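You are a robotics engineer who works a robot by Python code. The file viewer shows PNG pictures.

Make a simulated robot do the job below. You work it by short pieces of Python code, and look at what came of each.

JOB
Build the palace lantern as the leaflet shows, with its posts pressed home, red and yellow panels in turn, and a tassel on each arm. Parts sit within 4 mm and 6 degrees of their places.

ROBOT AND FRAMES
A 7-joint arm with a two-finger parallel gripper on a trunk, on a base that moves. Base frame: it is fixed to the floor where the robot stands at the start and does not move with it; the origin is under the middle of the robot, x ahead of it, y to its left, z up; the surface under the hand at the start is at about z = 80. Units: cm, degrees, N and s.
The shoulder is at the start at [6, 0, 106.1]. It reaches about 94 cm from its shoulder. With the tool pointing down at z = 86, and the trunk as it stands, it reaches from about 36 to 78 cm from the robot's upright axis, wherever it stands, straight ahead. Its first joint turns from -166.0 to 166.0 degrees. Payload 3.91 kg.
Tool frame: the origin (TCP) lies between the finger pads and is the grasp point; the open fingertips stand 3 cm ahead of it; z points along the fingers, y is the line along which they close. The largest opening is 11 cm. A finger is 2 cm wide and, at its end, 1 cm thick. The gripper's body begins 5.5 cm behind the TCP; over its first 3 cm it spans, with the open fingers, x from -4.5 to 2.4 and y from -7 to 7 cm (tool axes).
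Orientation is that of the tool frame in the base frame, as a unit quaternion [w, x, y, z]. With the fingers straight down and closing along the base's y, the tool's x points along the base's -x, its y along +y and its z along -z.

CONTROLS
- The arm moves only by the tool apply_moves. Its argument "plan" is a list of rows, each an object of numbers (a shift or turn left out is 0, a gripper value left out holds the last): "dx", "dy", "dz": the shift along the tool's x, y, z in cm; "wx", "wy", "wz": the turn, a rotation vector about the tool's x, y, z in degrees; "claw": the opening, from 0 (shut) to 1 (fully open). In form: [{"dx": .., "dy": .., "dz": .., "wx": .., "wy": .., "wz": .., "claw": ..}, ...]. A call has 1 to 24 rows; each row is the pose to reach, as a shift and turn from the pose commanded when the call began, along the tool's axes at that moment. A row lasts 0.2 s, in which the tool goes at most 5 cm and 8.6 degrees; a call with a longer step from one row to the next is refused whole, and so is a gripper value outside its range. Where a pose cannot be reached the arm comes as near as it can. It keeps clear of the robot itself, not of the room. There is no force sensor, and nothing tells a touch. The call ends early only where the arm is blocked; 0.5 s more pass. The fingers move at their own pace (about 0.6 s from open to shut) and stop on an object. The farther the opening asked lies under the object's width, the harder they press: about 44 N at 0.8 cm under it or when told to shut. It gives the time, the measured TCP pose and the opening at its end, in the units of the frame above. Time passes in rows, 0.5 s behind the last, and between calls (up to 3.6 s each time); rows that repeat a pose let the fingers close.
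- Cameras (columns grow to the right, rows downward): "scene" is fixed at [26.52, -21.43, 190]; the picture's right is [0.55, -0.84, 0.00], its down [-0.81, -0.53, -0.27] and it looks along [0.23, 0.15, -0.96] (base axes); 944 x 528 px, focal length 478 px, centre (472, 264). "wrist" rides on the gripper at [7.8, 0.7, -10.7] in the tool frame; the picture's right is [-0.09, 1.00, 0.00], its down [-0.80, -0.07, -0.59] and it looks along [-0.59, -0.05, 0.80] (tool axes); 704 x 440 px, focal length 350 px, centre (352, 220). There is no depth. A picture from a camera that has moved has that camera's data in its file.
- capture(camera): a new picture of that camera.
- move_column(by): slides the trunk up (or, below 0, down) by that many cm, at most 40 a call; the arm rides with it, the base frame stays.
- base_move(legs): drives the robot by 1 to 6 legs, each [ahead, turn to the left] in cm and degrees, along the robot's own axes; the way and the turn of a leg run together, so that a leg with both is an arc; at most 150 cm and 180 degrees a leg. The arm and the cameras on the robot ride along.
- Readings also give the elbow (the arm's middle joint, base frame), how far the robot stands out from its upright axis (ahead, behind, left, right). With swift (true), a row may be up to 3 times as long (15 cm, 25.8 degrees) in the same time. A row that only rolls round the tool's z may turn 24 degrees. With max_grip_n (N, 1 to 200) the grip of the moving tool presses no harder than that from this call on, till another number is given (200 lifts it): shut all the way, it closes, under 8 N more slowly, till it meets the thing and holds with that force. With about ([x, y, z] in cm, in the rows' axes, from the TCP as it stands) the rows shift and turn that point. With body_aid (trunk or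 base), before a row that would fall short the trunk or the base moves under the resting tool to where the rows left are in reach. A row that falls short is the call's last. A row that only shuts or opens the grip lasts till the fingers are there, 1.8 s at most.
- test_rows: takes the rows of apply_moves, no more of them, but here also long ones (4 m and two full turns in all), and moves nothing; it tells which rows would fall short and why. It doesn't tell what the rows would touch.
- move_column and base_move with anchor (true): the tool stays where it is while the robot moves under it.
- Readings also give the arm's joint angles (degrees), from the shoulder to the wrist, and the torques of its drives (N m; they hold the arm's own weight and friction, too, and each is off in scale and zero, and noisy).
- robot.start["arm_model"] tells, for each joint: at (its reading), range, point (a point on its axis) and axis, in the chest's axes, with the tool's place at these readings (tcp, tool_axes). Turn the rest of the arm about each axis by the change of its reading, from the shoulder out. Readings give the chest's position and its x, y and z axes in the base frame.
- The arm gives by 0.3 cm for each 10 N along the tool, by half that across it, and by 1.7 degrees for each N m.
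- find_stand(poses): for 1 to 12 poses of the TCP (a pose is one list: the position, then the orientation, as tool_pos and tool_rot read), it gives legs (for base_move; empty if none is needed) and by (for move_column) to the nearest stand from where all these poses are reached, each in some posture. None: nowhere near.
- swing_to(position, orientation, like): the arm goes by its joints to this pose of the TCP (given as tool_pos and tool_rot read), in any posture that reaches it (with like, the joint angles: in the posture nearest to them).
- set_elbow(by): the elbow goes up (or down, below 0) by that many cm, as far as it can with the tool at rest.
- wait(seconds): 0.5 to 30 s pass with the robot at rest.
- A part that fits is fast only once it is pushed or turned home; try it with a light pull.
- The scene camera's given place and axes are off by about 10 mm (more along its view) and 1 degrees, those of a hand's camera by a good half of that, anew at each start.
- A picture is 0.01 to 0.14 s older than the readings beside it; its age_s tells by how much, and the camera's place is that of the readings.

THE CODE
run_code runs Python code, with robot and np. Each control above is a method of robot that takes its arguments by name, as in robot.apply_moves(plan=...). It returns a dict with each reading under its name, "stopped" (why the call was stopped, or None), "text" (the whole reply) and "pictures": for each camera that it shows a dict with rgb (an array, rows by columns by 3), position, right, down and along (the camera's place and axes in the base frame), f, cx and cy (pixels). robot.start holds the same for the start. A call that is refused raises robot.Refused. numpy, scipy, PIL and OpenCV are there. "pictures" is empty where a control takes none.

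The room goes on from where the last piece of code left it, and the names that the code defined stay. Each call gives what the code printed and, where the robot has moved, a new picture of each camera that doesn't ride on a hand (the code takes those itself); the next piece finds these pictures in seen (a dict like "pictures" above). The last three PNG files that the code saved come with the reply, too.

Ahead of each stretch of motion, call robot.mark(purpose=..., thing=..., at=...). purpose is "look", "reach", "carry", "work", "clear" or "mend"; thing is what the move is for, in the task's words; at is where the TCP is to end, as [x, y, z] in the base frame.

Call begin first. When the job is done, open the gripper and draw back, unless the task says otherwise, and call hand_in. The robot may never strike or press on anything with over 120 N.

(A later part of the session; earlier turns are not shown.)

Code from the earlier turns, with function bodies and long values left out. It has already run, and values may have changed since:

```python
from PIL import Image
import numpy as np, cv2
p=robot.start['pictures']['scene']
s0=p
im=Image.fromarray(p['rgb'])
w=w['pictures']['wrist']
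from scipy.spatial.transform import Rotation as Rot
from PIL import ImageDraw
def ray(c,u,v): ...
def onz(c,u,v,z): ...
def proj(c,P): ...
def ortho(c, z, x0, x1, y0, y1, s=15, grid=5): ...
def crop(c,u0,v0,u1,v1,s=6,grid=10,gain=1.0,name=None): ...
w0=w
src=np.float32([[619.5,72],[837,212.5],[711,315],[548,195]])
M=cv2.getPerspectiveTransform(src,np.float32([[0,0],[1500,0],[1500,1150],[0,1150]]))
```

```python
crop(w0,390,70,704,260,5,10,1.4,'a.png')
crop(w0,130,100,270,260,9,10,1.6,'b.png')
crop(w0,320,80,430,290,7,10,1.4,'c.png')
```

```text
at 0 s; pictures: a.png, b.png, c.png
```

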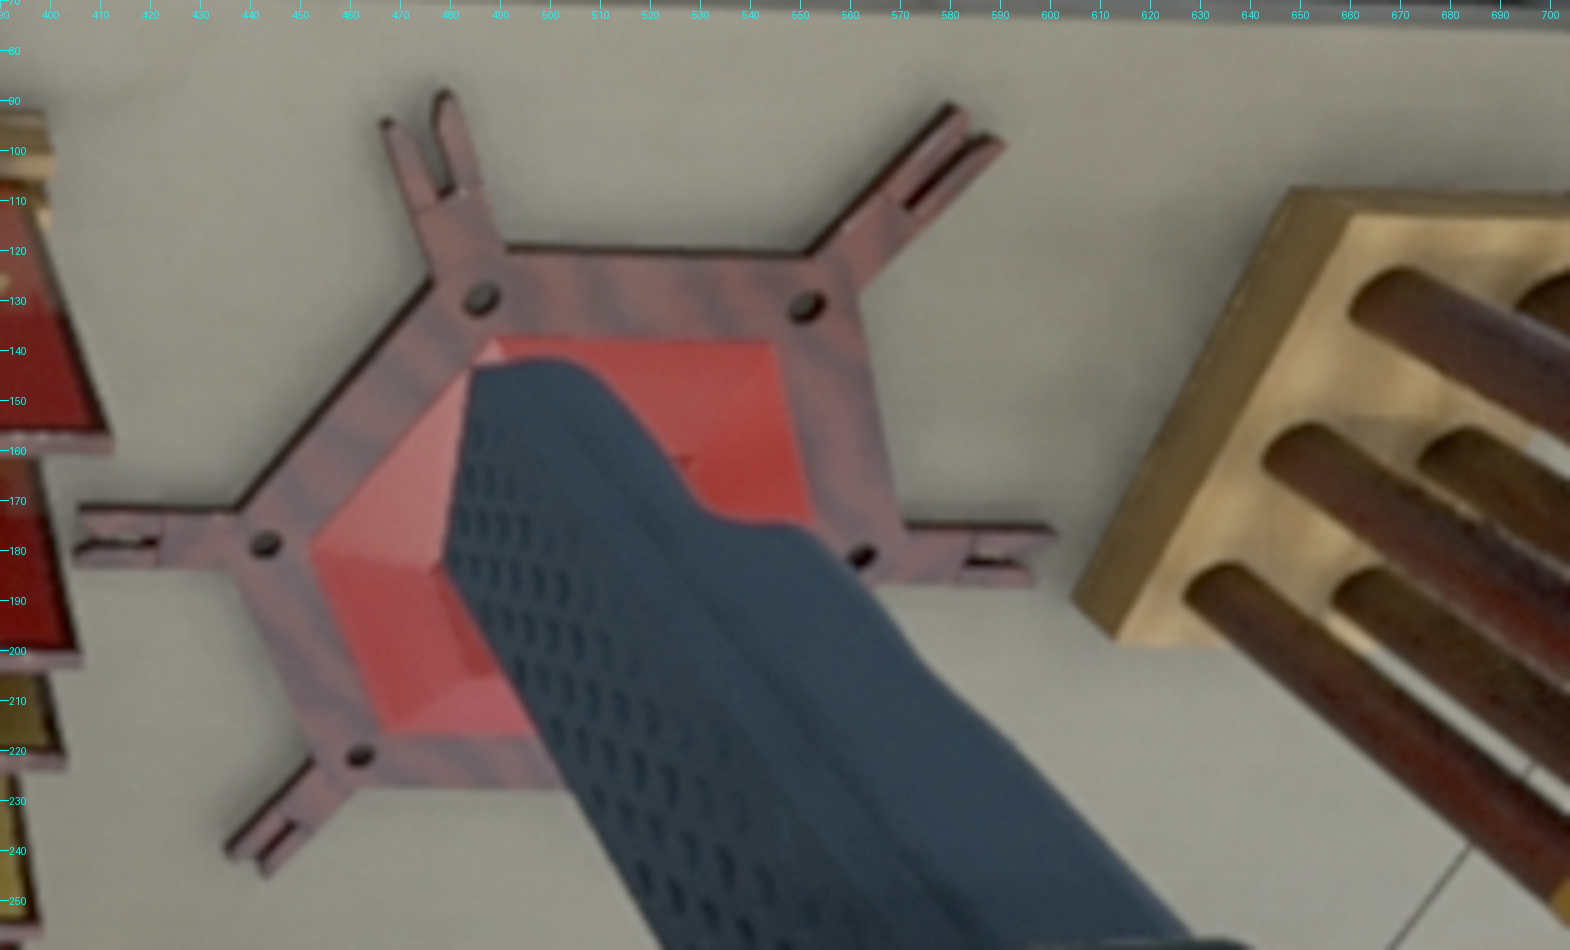

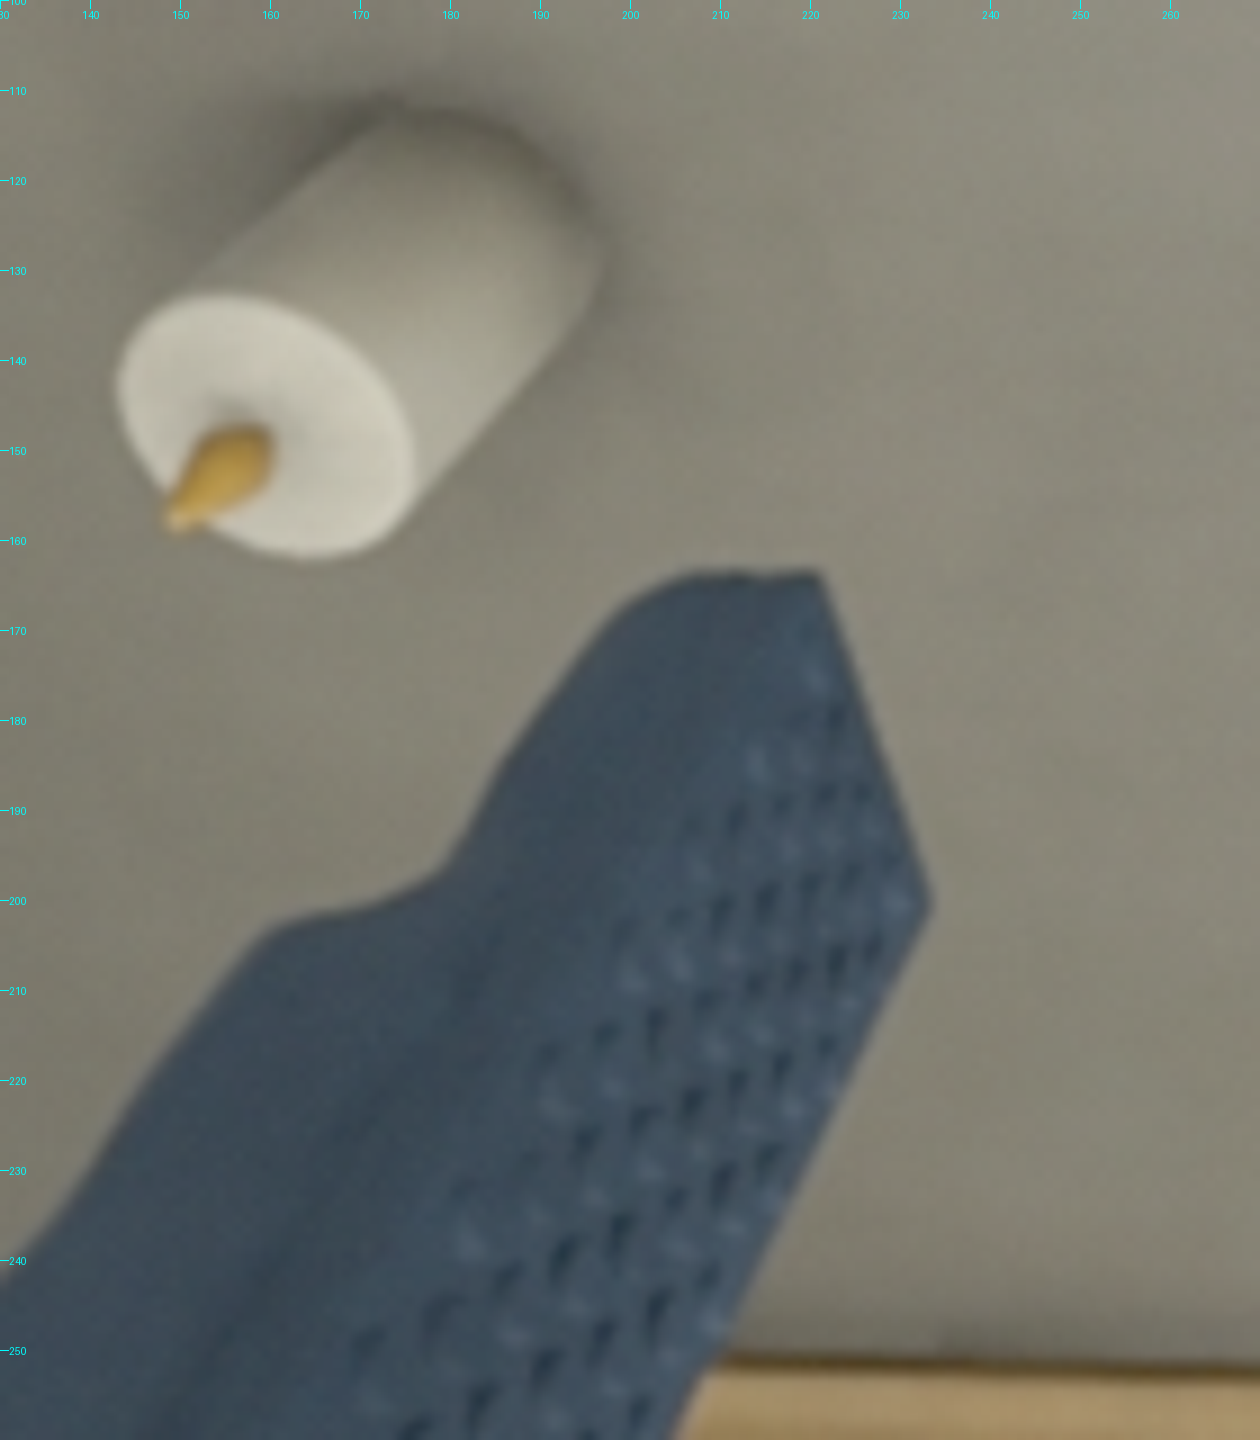

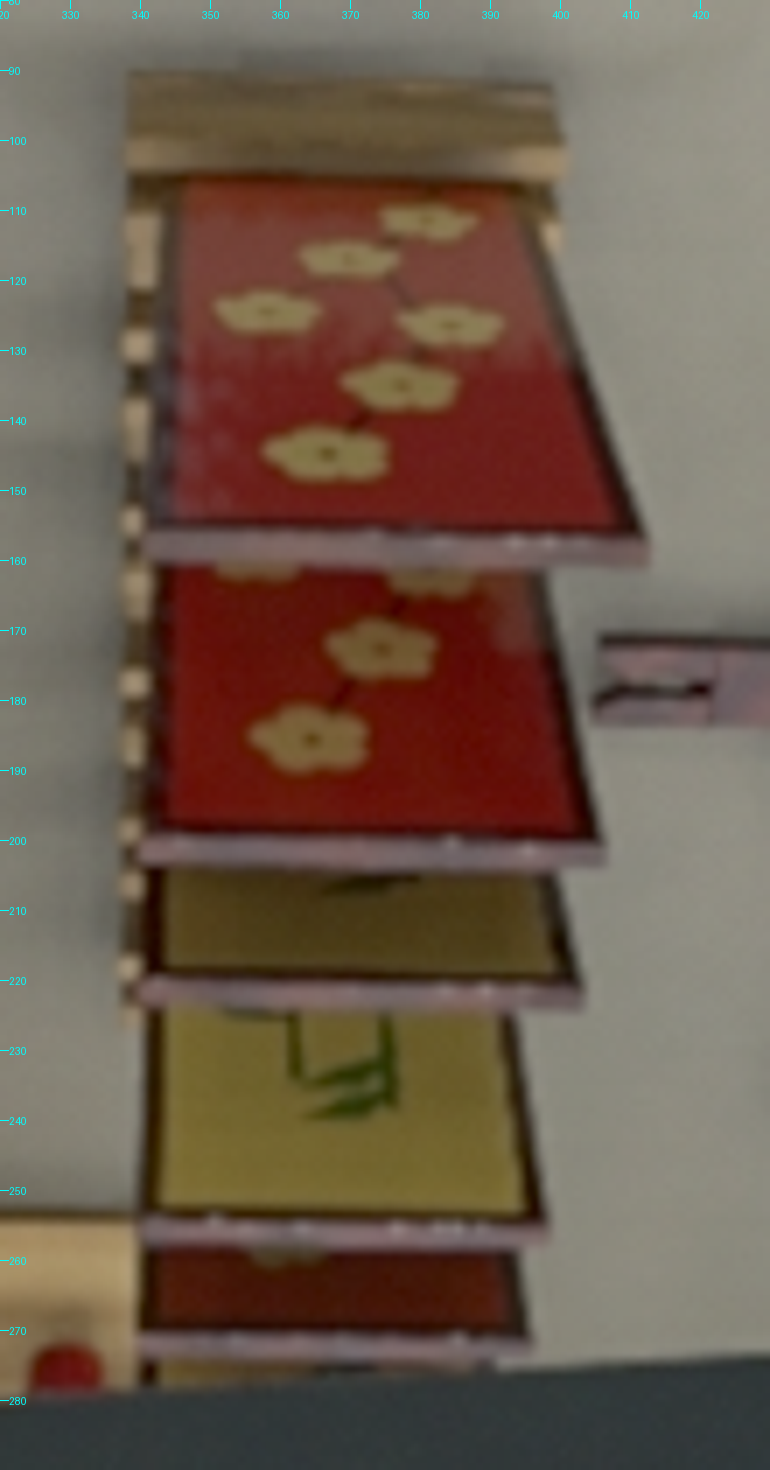

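```python
from scipy.optimize import least_squares
def Rq(q): return Rot.from_quat([q[1],q[2],q[3],q[0]]).as_matrix()
def qR(R):
    q=Rot.from_matrix(R).as_quat(); return [float(q[3]),float(q[0]),float(q[1]),float(q[2])]
np.set_printoptions(precision=2,suppress=True,linewidth=160)
st=robot.start
T0=np.array(st['tool_pos']);R0=Rq(st['tool_rot'])
Cn=R0.T@(w0['position']-T0); Rn=R0.T@np.stack([w0['right'],w0['down'],w0['along']],1)
print(Cn,Rn, st['tool_pos'],st['tool_rot'])
ct=dict(position=Cn,right=Rn[:,0],down=Rn[:,1],along=Rn[:,2],f=349.5,cx=352,cy=220)
tips=np.array([[1,-5.49,3],[-1,-5.49,3],[1,5.49,3],[-1,5.49,3]])
obs=np.array([[221.2,163.2],[233.7,200.3],[484.3,143.5],[478.4,182.5]])
print(proj(ct,tips),obs)
for o in obs: print(onz(ct,*o,3))
# roof holes
hs=np.array([[470.7,260.8],[498.5,283.2],[492.5,318.8],[457.4,331.9],[429.2,308.3],[436.5,272.8]])
hw={1:(462,221.2),2:(443,179),3:(486.4,129.8),4:(551.3,131.2),5:(562.3,181.5)}
for i in range(6):
    print(i,onz(s0,*hs[i],80.5), onz(w0,*hw[i],80.5) if i in hw else None)
sk=np.array([[515,119.5],[541.9,138.7],[537,169.3],[504.1,180.3],[477,160.1],[483.2,130]])
for z in (83,84,85):
    P=np.array([onz(s0,*o,z) for o in sk]);c=P.mean(0);print(z,c,np.linalg.norm(P-c,axis=1),np.degrees(np.arctan2(*(P-c)[:,1::-1].T)))
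# leaflet
L=[ray(s0,*p) for p in [(548,195),(711,315),(837,212.5),(619.5,72)]]
A=np.stack([L[1],-L[2],L[3]],1); t=np.linalg.solve(A,L[0])
for zb in (84,86,88):
    k=(zb-190)/L[0][2]
    print([ (s0['position']+k*a*b).round(1) for a,b in zip([1,*t],L)])
print(onz(s0,546,217,80),onz(s0,683,320,80))
for z in (10,20,30): print(onz(s0,376,346,z),onz(s0,455,392,z),onz(s0,290,334,z))
```

```text
[  7.75   0.67 -10.68] [[-0.09 -0.8  -0.59]
 [ 1.   -0.07 -0.05]
 [-0.   -0.59  0.8 ]] [26.06, -23.49, 113.47] [0.0, 0.0, 1.0, 0.0]
[[225.17 167.9 ]
 [238.01 205.57]
 [479.47 147.22]
 [473.87 187.76]] [[221.2 163.2]
 [233.7 200.3]
 [484.3 143.5]
 [478.4 182.5]]
[ 1.24 -5.59  3.  ]
[-0.69 -5.61  3.  ]
[1.15 5.67 3.  ]
[-0.74  5.66  3.  ]
0 [53.   -3.73 80.5 ] None
1 [ 51.99 -12.21  80.5 ] [52.22 -8.57 80.5 ]
2 [ 44.11 -15.56  80.5 ] [ 44.36 -12.01  80.5 ]
3 [ 37.17 -10.47  80.5 ] [37.44 -6.85 80.5 ]
4 [38.14 -1.97 80.5 ] [38.39  1.64 80.5 ]
5 [46.09  1.42 80.5 ] [46.3  5.1 80.5]
83 [81.93  3.6  83.  ] [8.6  8.68 8.58 8.58 8.69 8.54] [  22.95  -36.7   -96.47 -157.2   143.2    83.55]
84 [81.41  3.36 84.  ] [8.52 8.6  8.5  8.5  8.61 8.46] [  22.95  -36.7   -96.47 -157.2   143.2    83.55]
85 [80.9   3.13 85.  ] [8.44 8.52 8.42 8.42 8.52 8.38] [  22.95  -36.7   -96.47 -157.2   143.2    83.55]
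[array([ 76.1, -10.8,  84. ]), array([ 70.5, -55.7,  85.2]), array([ 86.8, -57. , 113.3]), array([ 92.4, -12. , 112.1])]
[array([ 75.1, -11. ,  86. ]), array([ 69.7, -55.1,  87.2]), array([ 85.6, -56.3, 114.8]), array([ 91.1, -12.2, 113.5])]
[array([ 74.2, -11.2,  88. ]), array([ 68.8, -54.5,  89.2]), array([ 84.5, -55.6, 116.2]), array([ 89.9, -12.4, 115. ])]
[ 72.63 -12.99  80.  ] [ 68.08 -52.55  80.  ]
[23.04 19.07 10.  ] [ 25.39 -14.79  10.  ] [ 8.96 48.74 10.  ]
[23.23 16.82 20.  ] [ 25.45 -15.15  20.  ] [ 9.94 44.84 20.  ]
[23.42 14.57 30.  ] [ 25.52 -15.52  30.  ] [10.91 40.94 30.  ]
at 0 s; pictures: none, as the robot has not moved
```

```python
import time, pickle
RD=np.array([[-1,0,0],[0,1,0],[0,0,-1.]])
def RY(yaw): return Rot.from_euler('z',yaw,degrees=True).as_matrix()@RD
def U(a): return np.array([np.cos(np.radians(a)),np.sin(np.radians(a)),0.])
Z=np.array([0,0,1.])
class S: pass
S.p=np.array(st['tool_pos'],float); S.R=RY(0); S.claw=1.0; S.last=st; S.yaw=0.0
def mkpath(wps,v=4.5,w=8.0,acc=1.5,vend=None,blend=4.0):
    """wps: list of (pos,yaw[,opening cm]); corners rounded; returns list of (pos,yaw,claw)"""
    P=[np.r_[S.p,S.yaw,S.claw]]
    for q in wps:
        P.append(np.r_[np.array(q[0],float),P[-1][3] if q[1] is None else q[1],(q[2]/11. if len(q)>2 and q[2] is not None else P[-1][4])])
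    def ml(d): return max(np.linalg.norm(d[:3]),abs(d[3])*v/w,1e-6)
    D=[P[0]]
    def line(a,b):
        for t in np.linspace(0,1,60)[1:]: D.append(a+(b-a)*t)
    for i in range(1,len(P)-1):
        a,b,c=P[i-1],P[i],P[i+1]
        bl=blend[i-1] if np.ndim(blend) else blend
        s=b+(a-b)*min(.5,bl/ml(a-b)); e=b+(c-b)*min(.5,bl/ml(c-b))
        line(D[-1],s)
        for t in np.linspace(0,1,40)[1:]: D.append((1-t)**2*s+2*t*(1-t)*b+t*t*e)
    line(D[-1],P[-1]); D=np.array(D)
    s=np.r_[0,np.cumsum([ml(d) for d in np.diff(D,axis=0)])]; L=s[-1]
    ss=np.linspace(0,L,600); ae=acc if vend is None else vend
    vv=np.minimum(v,np.minimum(np.sqrt(2*acc*ss+(.4*acc)**2),np.sqrt(2*ae*(L-ss)+(.3*ae)**2)))
    tt=np.r_[0,np.cumsum(np.diff(ss)/(.5*(vv[1:]+vv[:-1])))]
    n=max(1,int(np.ceil(tt[-1])))
    sk=np.interp(np.arange(1,n+1)/n*tt[-1],tt,ss)
    out=np.stack([np.interp(sk,s,D[:,k]) for k in range(5)],1)
    return [(o[:3],o[3],o[4]) for o in out]
def torows(path):
    rows=[]
    for q in path:
        p,yaw,cl=q[:3]; R=RY(yaw) if len(q)<4 else q[3]
        d=S.R.T@(p-S.p); r=Rot.from_matrix(S.R.T@R).as_rotvec(degrees=True)
        rows.append(dict(dx=float(d[0]),dy=float(d[1]),dz=float(d[2]),wx=float(r[0]),wy=float(r[1]),wz=float(r[2]),claw=float(np.clip(cl,0,1))))
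    return rows
def rep(r):
    R=Rq(r['tool_rot']); e=Rot.from_matrix(R@S.R.T).as_rotvec(degrees=True)
    print('t',r['time_s'],'pos',r['tool_pos'],'err',np.array(r['tool_pos'])-S.p,'rot err',e,'open',r['opening'],'stopped',r['stopped'])
    print('   q',r['joint angles'],'tq',r['joint torques'],'elbow',r['elbow'],'chest',r['chest position'])
def run(path,quiet=False,**kw):
    while path:
        part,path=path[:24],path[24:]
        r=robot.apply_moves(plan=torows(part),**kw); S.last=r
        q=part[-1]; S.p=np.array(q[0],float); S.yaw=float(q[1]); S.R=RY(S.yaw) if len(q)<4 else q[3]; S.claw=float(q[2])
        if r['stopped']:
            print('STOPPED',r['text']); rep(r); raise RuntimeError('stopped')
    if not quiet: rep(r)
    return r
def test(path): print(robot.test_rows(plan=torows(path[:24]))['text'])
V={}
def snap(name,save=True):
    c=robot.capture(camera='wrist')['pictures']['wrist']
    r=S.last
    c=dict(c); c['tp']=np.array(r['tool_pos']); c['tR']=Rq(r['tool_rot']); c['cp']=S.p.copy(); c['cR']=S.R.copy(); c['q']=r['joint angles']; c['open']=r['opening']
    V[name]=c
    if save: crop(c,0,0,704,300,2,50,1.3,name+'.png')
    return c
V['w0']=dict(w0,tp=T0,tR=R0,cp=T0,cR=R0,open=10.98,q=st['joint angles'])
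pa=mkpath([((50,1,110),15,4.0)])
print(len(pa)); test(pa)
pa=mkpath([((50,1,110),15,4.0),((73,8,100),83),((74.2,7.9,85.5),83)])
print(len(pa)); test(pa[::2]+[pa[-1]])
```

```text
10
every row is in reach
22
every row is in reach
at 0 s; pictures: scene
```

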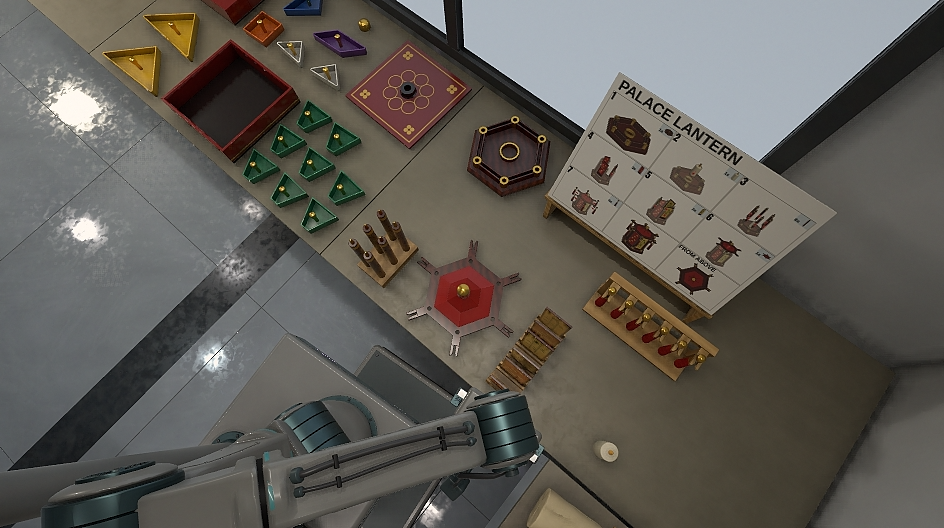

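```python
robot.mark(purpose='reach',thing='lantern base',at=[74.2,7.9,85.5])
r=run(mkpath([((44,-8,110),28,7.0)]))
print(r.keys()); print(r['text'])
c=snap('w1')
```

```text
t 2.5 pos [43.99, -8.01, 109.97] err [-0.01 -0.01 -0.03] rot err [0.   0.   0.02] open 6.99 stopped None
   q [0.1, 3.8, -12.2, 114.7, 0.9, 61.6, -40.7] tq [-0.56, -15.69, 0.48, -9.06, -0.07, -0.02, 0.04] elbow [12.23, -0.84, 144.0] chest [-0.13, -0.06, 106.15]
dict_keys(['stopped', 'text', 'time_s', 'tool_pos', 'tool_rot', 'opening', 'joint angles', 'joint torques', 'elbow', "joints allow a turn about the tool's z of", 'trunk travel left (down, up)', 'robot x, y, heading', 'stands out', 'chest position', 'chest axes', 'pictures'])
time_s: 2.5
tool_pos: [43.99, -8.01, 109.97]
tool_rot: [0.0, -0.242, 0.97, 0.0]
opening: 6.99
joint angles: [0.1, 3.8, -12.2, 114.7, 0.9, 61.6, -40.7]
joint torques: [-0.56, -15.69, 0.48, -9.06, -0.07, -0.02, 0.04]
elbow: [12.23, -0.84, 144.0]
joints allow a turn about the tool's z of: [210.0, -130.0]
trunk travel left (down, up): [-50.6, 10.4]
robot x, y, heading: [0.11, 0.03, 0.0]
stands out: [49.0, 25.0, 25.8, 25.8]
chest position: [-0.13, -0.06, 106.15]
chest axes: [[1.0, 0.0, 0.0001], [0.0, 1.0, -0.0001], [-0.0001, 0.0001, 1.0]]
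at 2 s; pictures: scene, w1.png
```

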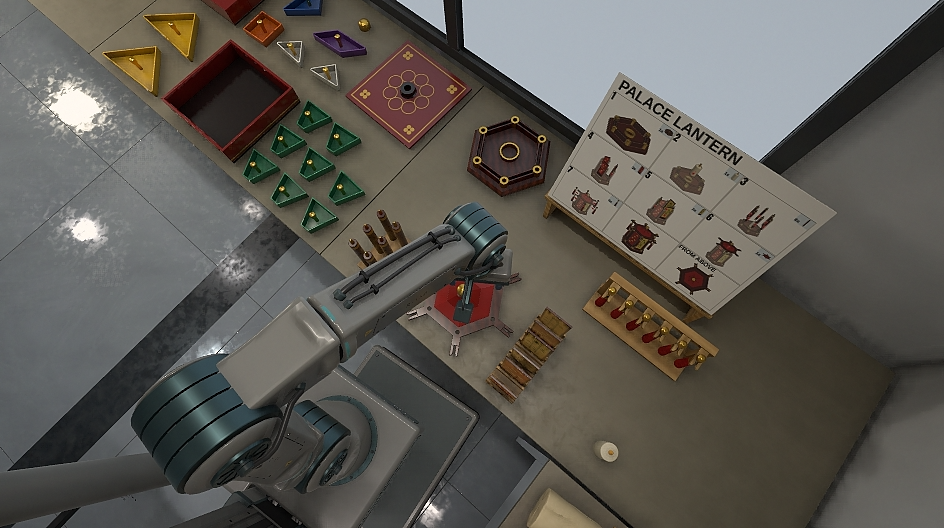

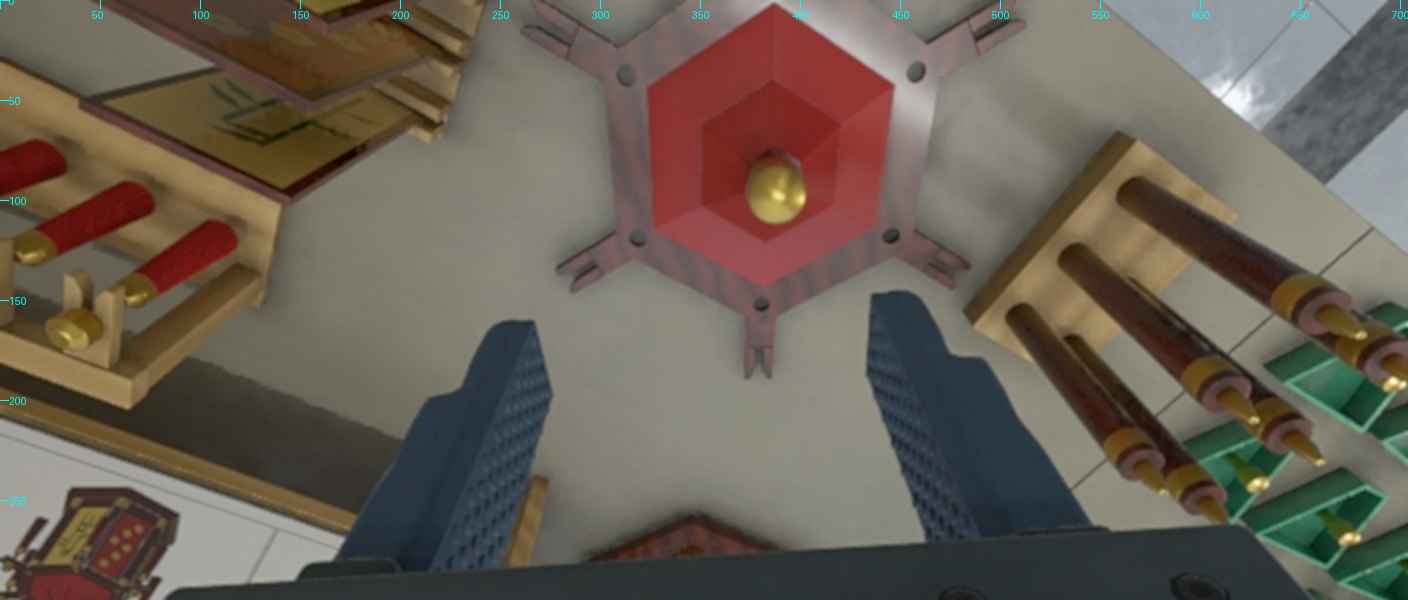

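```python
s1=seen['scene']
r=run(mkpath([((65,3,103),66,5.0)]))
c=snap('w2')
crop(V['w1'],490,60,704,275,7,10,1.3,'a.png')
crop(V['w1'],0,0,250,210,6,10,1.3,'b.png')
```

```text
t 4.6 pos [65.0, 2.99, 102.97] err [ 0.   -0.01 -0.03] rot err [0.19 0.12 0.01] open 5.01 stopped None
   q [-3.4, 36.6, -0.9, 77.7, 0.7, 65.8, -63.6] tq [-0.03, -30.88, 0.21, -9.22, 0.06, -0.03, 0.03] elbow [31.69, 1.79, 134.6] chest [-0.12, -0.06, 106.15]
at 5 s; pictures: scene, w2.png, a.png, b.png
```

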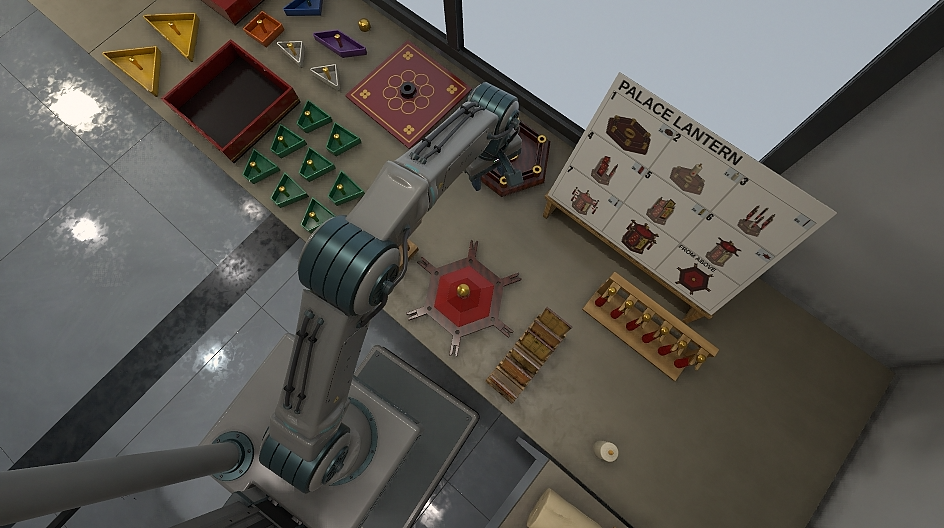

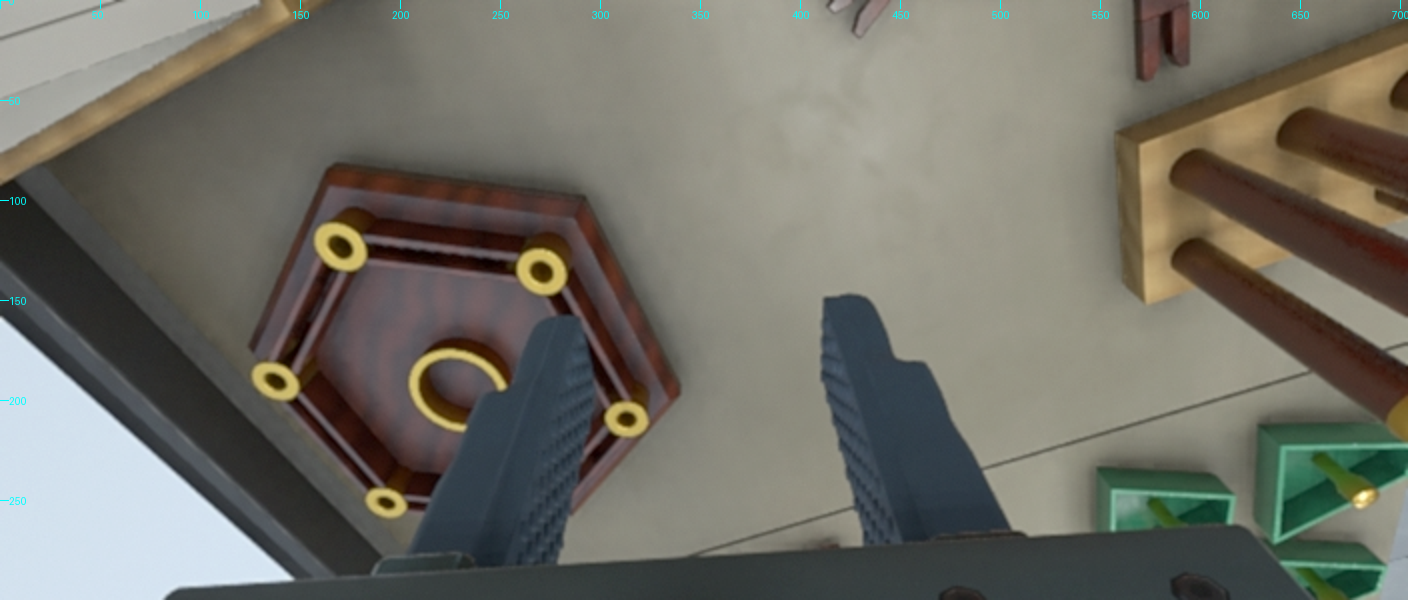

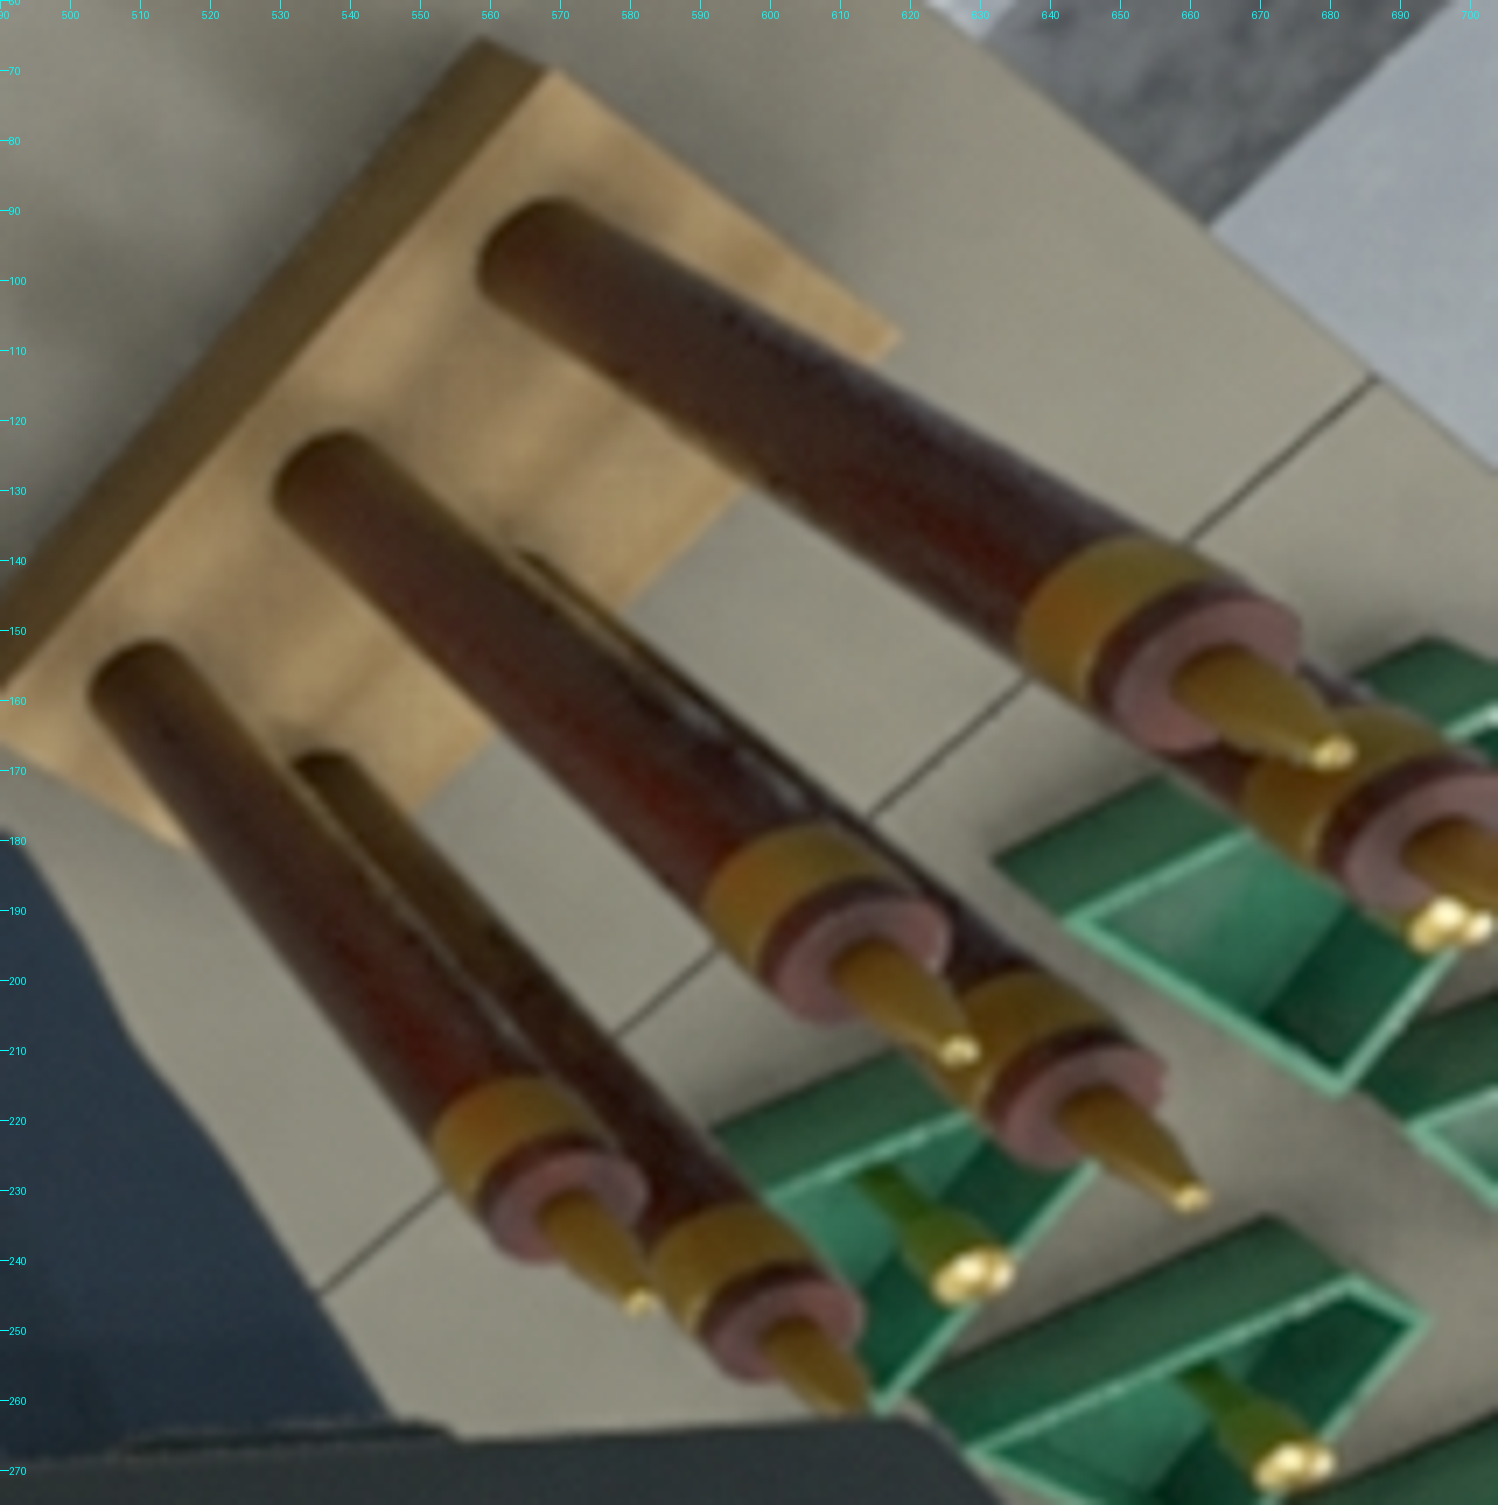

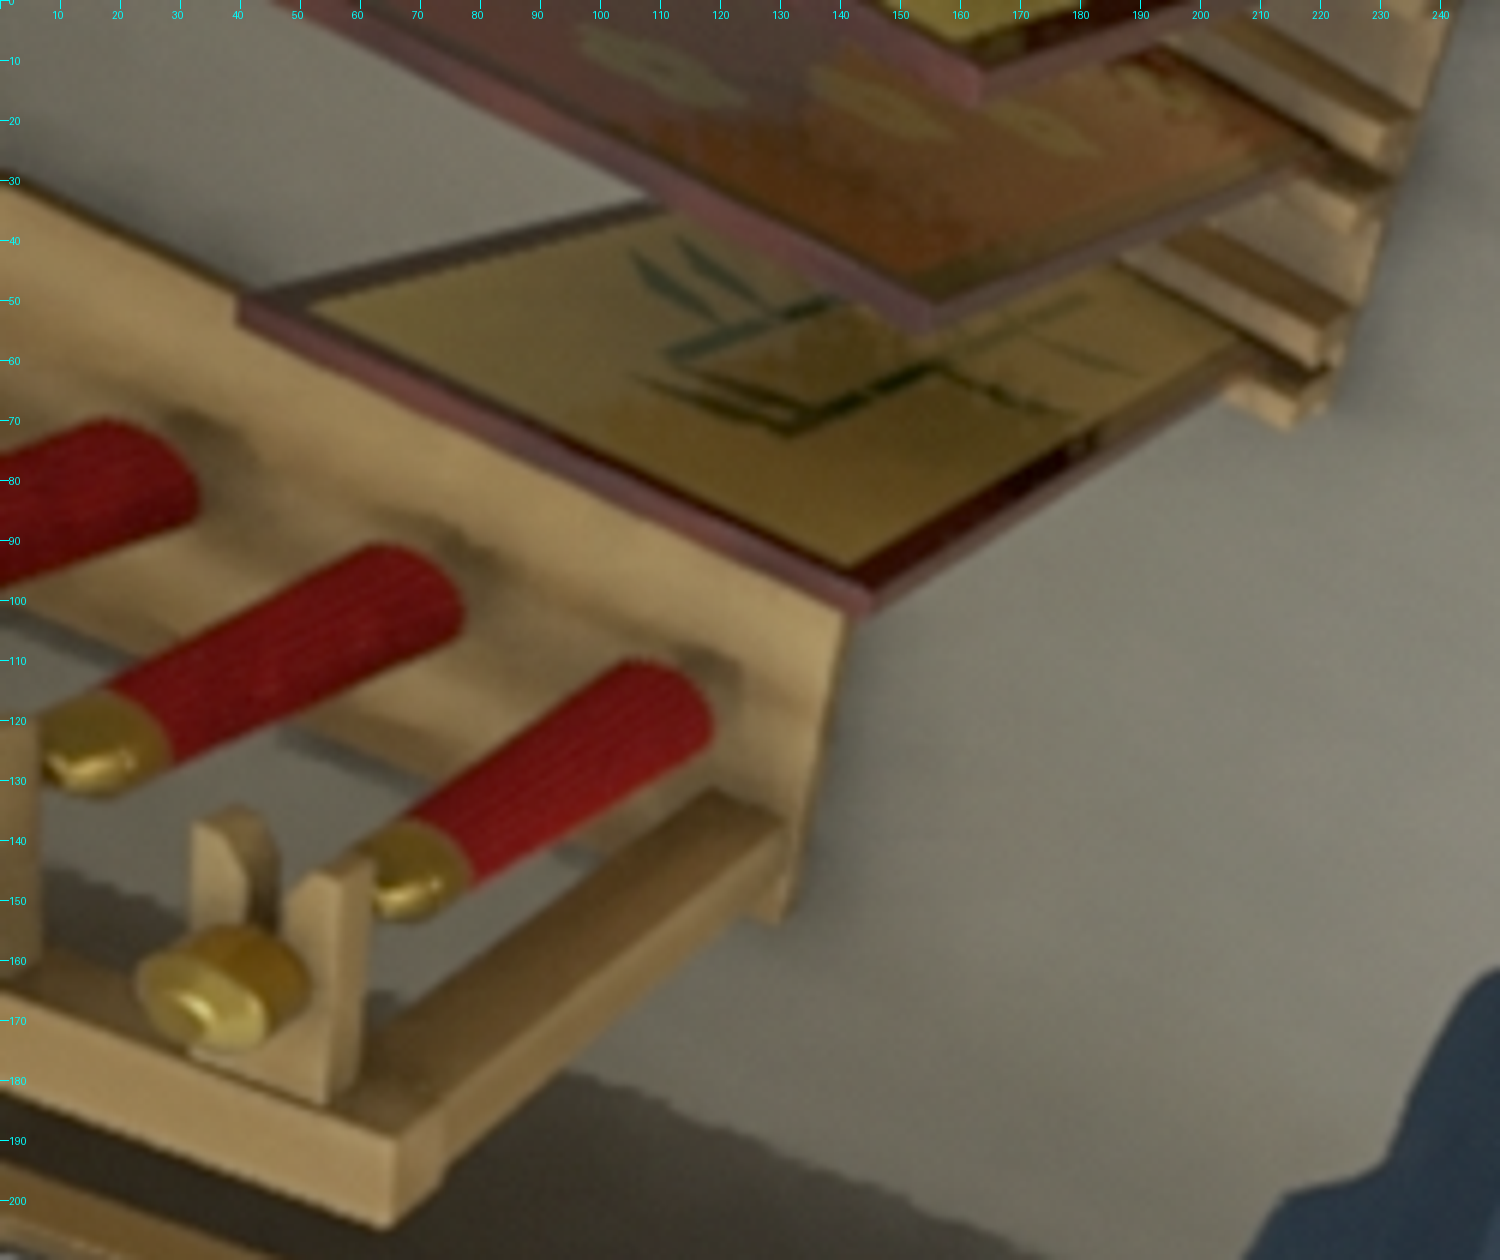

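```python
from scipy.ndimage import map_coordinates, gaussian_filter
CAL=dict(w=np.zeros(6),s=np.zeros(6),fw=0.0,k=0.0)
def cam(c,x=None,fw=None):
    isw=c['f']<400
    if x is None: x=CAL['w'] if isw else CAL['s']
    if fw is None: fw=CAL['fw']
    R=np.stack([c['right'],c['down'],c['along']],1); u,_,vt=np.linalg.svd(R); R=u@vt
    R2=R@Rot.from_rotvec(x[3:],degrees=True).as_matrix()
    return dict(c,position=np.array(c['position'])+R@x[:3],right=R2[:,0],down=R2[:,1],along=R2[:,2],f=c['f']+(fw if isw else 0))
def samp(img,uv): return map_coordinates(img,[uv[...,1]-.5,uv[...,0]-.5],order=3 if False else 1,mode='nearest')
def chan(c,w): return gaussian_filter(c['rgb'].astype(float)@np.array(w,float),0.5)
def edges(img,uv,n,rng,pol):
    t=np.arange(-rng-.75,rng+.76,.25)
    pr=samp(img,uv[:,None,:]+t[None,:,None]*n[:,None,:])
    g=(pr[:,4:]-pr[:,:-4]); tt=t[2:-2]
    g=np.abs(g) if pol==0 else g*pol
    k=g.argmax(1); off=np.zeros(len(k)); st_=g.max(1)
    for i in range(len(k)):
        a=max(0,k[i]-6);b=min(len(tt),k[i]+7); w=np.clip(g[i,a:b]-.5*st_[i],0,None)
        off[i]=(w*tt[a:b]).sum()/max(w.sum(),1e-9)
    ok=(k>0)&(k<len(tt)-1)
    return uv+off[:,None]*n,st_*ok
def circfit(c,uv,z,r,img,pol,rng=2.5,ang=None,fixr=False,it=3,thr=.3):
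    """horizontal circle; pol=-1: brighter inside. returns centre px, centre 3d, radius, rms"""
    P=onz(c,*uv,z); a=np.radians(np.arange(0,360,6) if ang is None else np.array(ang))
    for i in range(it):
        e=np.stack([np.cos(a),np.sin(a),0*a],1); q=proj(c,P+r*e); tg=proj(c,P+r*e+.01*np.cross(Z,e))-q
        n=np.stack([tg[:,1],-tg[:,0]],1); n/=np.linalg.norm(n,axis=1)[:,None]
        n*=np.sign(((q-proj(c,P))*n).sum(1))[:,None]
        pts,s=edges(img,q,n,rng if i==0 else min(rng,1.5),pol); ok=s>thr*np.percentile(s,75)
        W=np.array([onz(c,*p,z)[:2] for p in pts[ok]])
        f=least_squares(lambda x:np.linalg.norm(W-x[:2],axis=1)-(r if fixr else x[2]),[P[0],P[1],r],loss='soft_l1',f_scale=.02)
        P=np.r_[f.x[:2],z]; r=r if fixr else f.x[2]
    return proj(c,P),P,r,np.sqrt(np.mean(f.fun**2)),ok.mean()
V['s0']=s0;V['s1']=s1
OB=[] # view, point, uv, sigma
def add(v,p,uv,sg=.5):
    global OB
    OB=[o for o in OB if not(o[0]==v and o[1]==p)]+[(v,p,np.array(uv,float),sg)]
GOLD=[.3,1,-.3];LUM=[.33,.34,.33]
# sockets, index by direction 23+60k (k=0..5)
sk_s={0:(515,119.5),5:(541.9,138.7),4:(537,169.3),3:(504.1,180.3),2:(477,160.1),1:(483.2,130)}
sk_w={4:(170,123),3:(271,135.5),2:(313,209.5),5:(137.5,190.5),0:(193,251)}
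for v,d in (('s0',sk_s),('w2',sk_w)):
    img=chan(V[v],GOLD)
    for k,uv in d.items():
        o=circfit(cam(V[v]),uv,83.6,1.05,img,-1); o2=circfit(cam(V[v]),o[0],83.6,.5,img,1,rng=1.5)
        print(v,k,o[0],o[1],round(o[2],3),round(o[3],3),o2[0],round(o2[2],3)); add(v,'A%d'%k,(o[0]+o2[0])/2,.25)
rh={'s0':{0:hs[0],5:hs[1],4:hs[2],3:hs[3],2:hs[4],1:hs[5]},'w0':{5:hw[1],4:hw[2],3:hw[3],2:hw[4]},'w1':{4:None,5:(319,119),0:(380.5,152),1:(445.5,118),2:(458,36)}}
rh['w1'][4]=(313,37.5); rh['w1'][2]=(458,36)
for v,d in rh.items():
    img=chan(V[v],[1,0,0])
    for k,uv in d.items():
        o=circfit(cam(V[v]),uv,80.6,.5,img,1,rng=1.5); print(v,k,uv,o[0],o[1],round(o[2],3),round(o[3],3)); add(v,'H%d'%k,o[0],.3)
crop(V['w1'],250,130,460,210,7,10,1.5,'a.png'); crop(V['w2'],250,130,460,210,7,10,1.5,'b.png');crop(V['w2'],110,70,350,270,6,10,1.5,'c.png')
```

```text
s0 0 [515.08 119.78] [89.44  6.73 83.6 ] 1.043 0.026 [515.07 119.73] 0.492
s0 5 [541.93 138.88] [88.5  -1.73 83.6 ] 1.047 0.029 [541.97 138.88] 0.499
s0 4 [537.05 169.44] [80.63 -5.05 83.6 ] 1.037 0.023 [537.08 169.43] 0.49
s0 3 [504.12 180.46] [73.72  0.12 83.6 ] 1.048 0.028 [504.13 180.43] 0.478
s0 2 [477.15 160.24] [74.69  8.58 83.6 ] 1.039 0.027 [477.1  160.29] 0.476
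s0 1 [483.19 130.2 ] [82.53 11.87 83.6 ] 1.039 0.028 [483.13 130.21] 0.482
w2 4 [170.36 123.65] [80.85 -1.42 83.6 ] 1.093 0.016 [170.27 123.54] 0.519
w2 3 [270.93 136.13] [73.81  3.84 83.6 ] 1.098 0.011 [270.86 136.11] 0.516
w2 2 [313.35 209.8 ] [74.87 12.54 83.6 ] 1.105 0.016 [313.44 209.72] 0.488
w2 5 [137.88 190.85] [88.95  2.04 83.6 ] 1.101 0.02 [137.86 190.76] 0.5
w2 0 [193.11 251.53] [89.98 10.75 83.6 ] 1.107 0.022 [193.24 251.51] 0.465
s0 0 [470.7 260.8] [470.79 261.15] [52.92 -3.81 80.6 ] 0.529 0.03
s0 5 [498.5 283.2] [498.52 283.48] [ 51.91 -12.26  80.6 ] 0.501 0.056
s0 4 [492.5 318.8] [492.75 319.22] [ 44.05 -15.67  80.6 ] 0.556 0.033
s0 3 [457.4 331.9] [457.41 332.09] [ 37.13 -10.5   80.6 ] 0.498 0.026
s0 2 [429.2 308.3] [429.27 308.5 ] [38.1  -2.03 80.6 ] 0.513 0.033
s0 1 [436.5 272.8] [436.51 273.23] [45.99  1.34 80.6 ] 0.55 0.032
w0 5 (462, 221.2) [462.11 221.48] [52.2  -8.58 80.6 ] 0.418 0.01
w0 4 (443, 179) [443.26 179.1 ] [ 44.32 -12.    80.6 ] 0.449 0.009
w0 3 (486.4, 129.8) [486.4  130.04] [37.43 -6.88 80.6 ] 0.478 0.008
w0 2 (551.3, 131.2) [551.44 131.66] [38.41  1.62 80.6 ] 0.459 0.009
w1 4 (313, 37.5) [313.27  37.89] [ 44.17 -12.02  80.6 ] 0.513 0.01
w1 5 (319, 119) [318.98 119.43] [52.05 -8.57 80.6 ] 0.5 0.014
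w1 0 (380.5, 152) [380.82 152.29] [53.01 -0.05 80.6 ] 0.487 0.012
w1 1 (445.5, 118) [445.72 117.97] [46.1   5.06 80.6 ] 0.477 0.011
w1 2 (458, 36) [458.16  36.16] [38.23  1.63 80.6 ] 0.488 0.007
at 5 s; pictures: a.png, b.png, c.png
```

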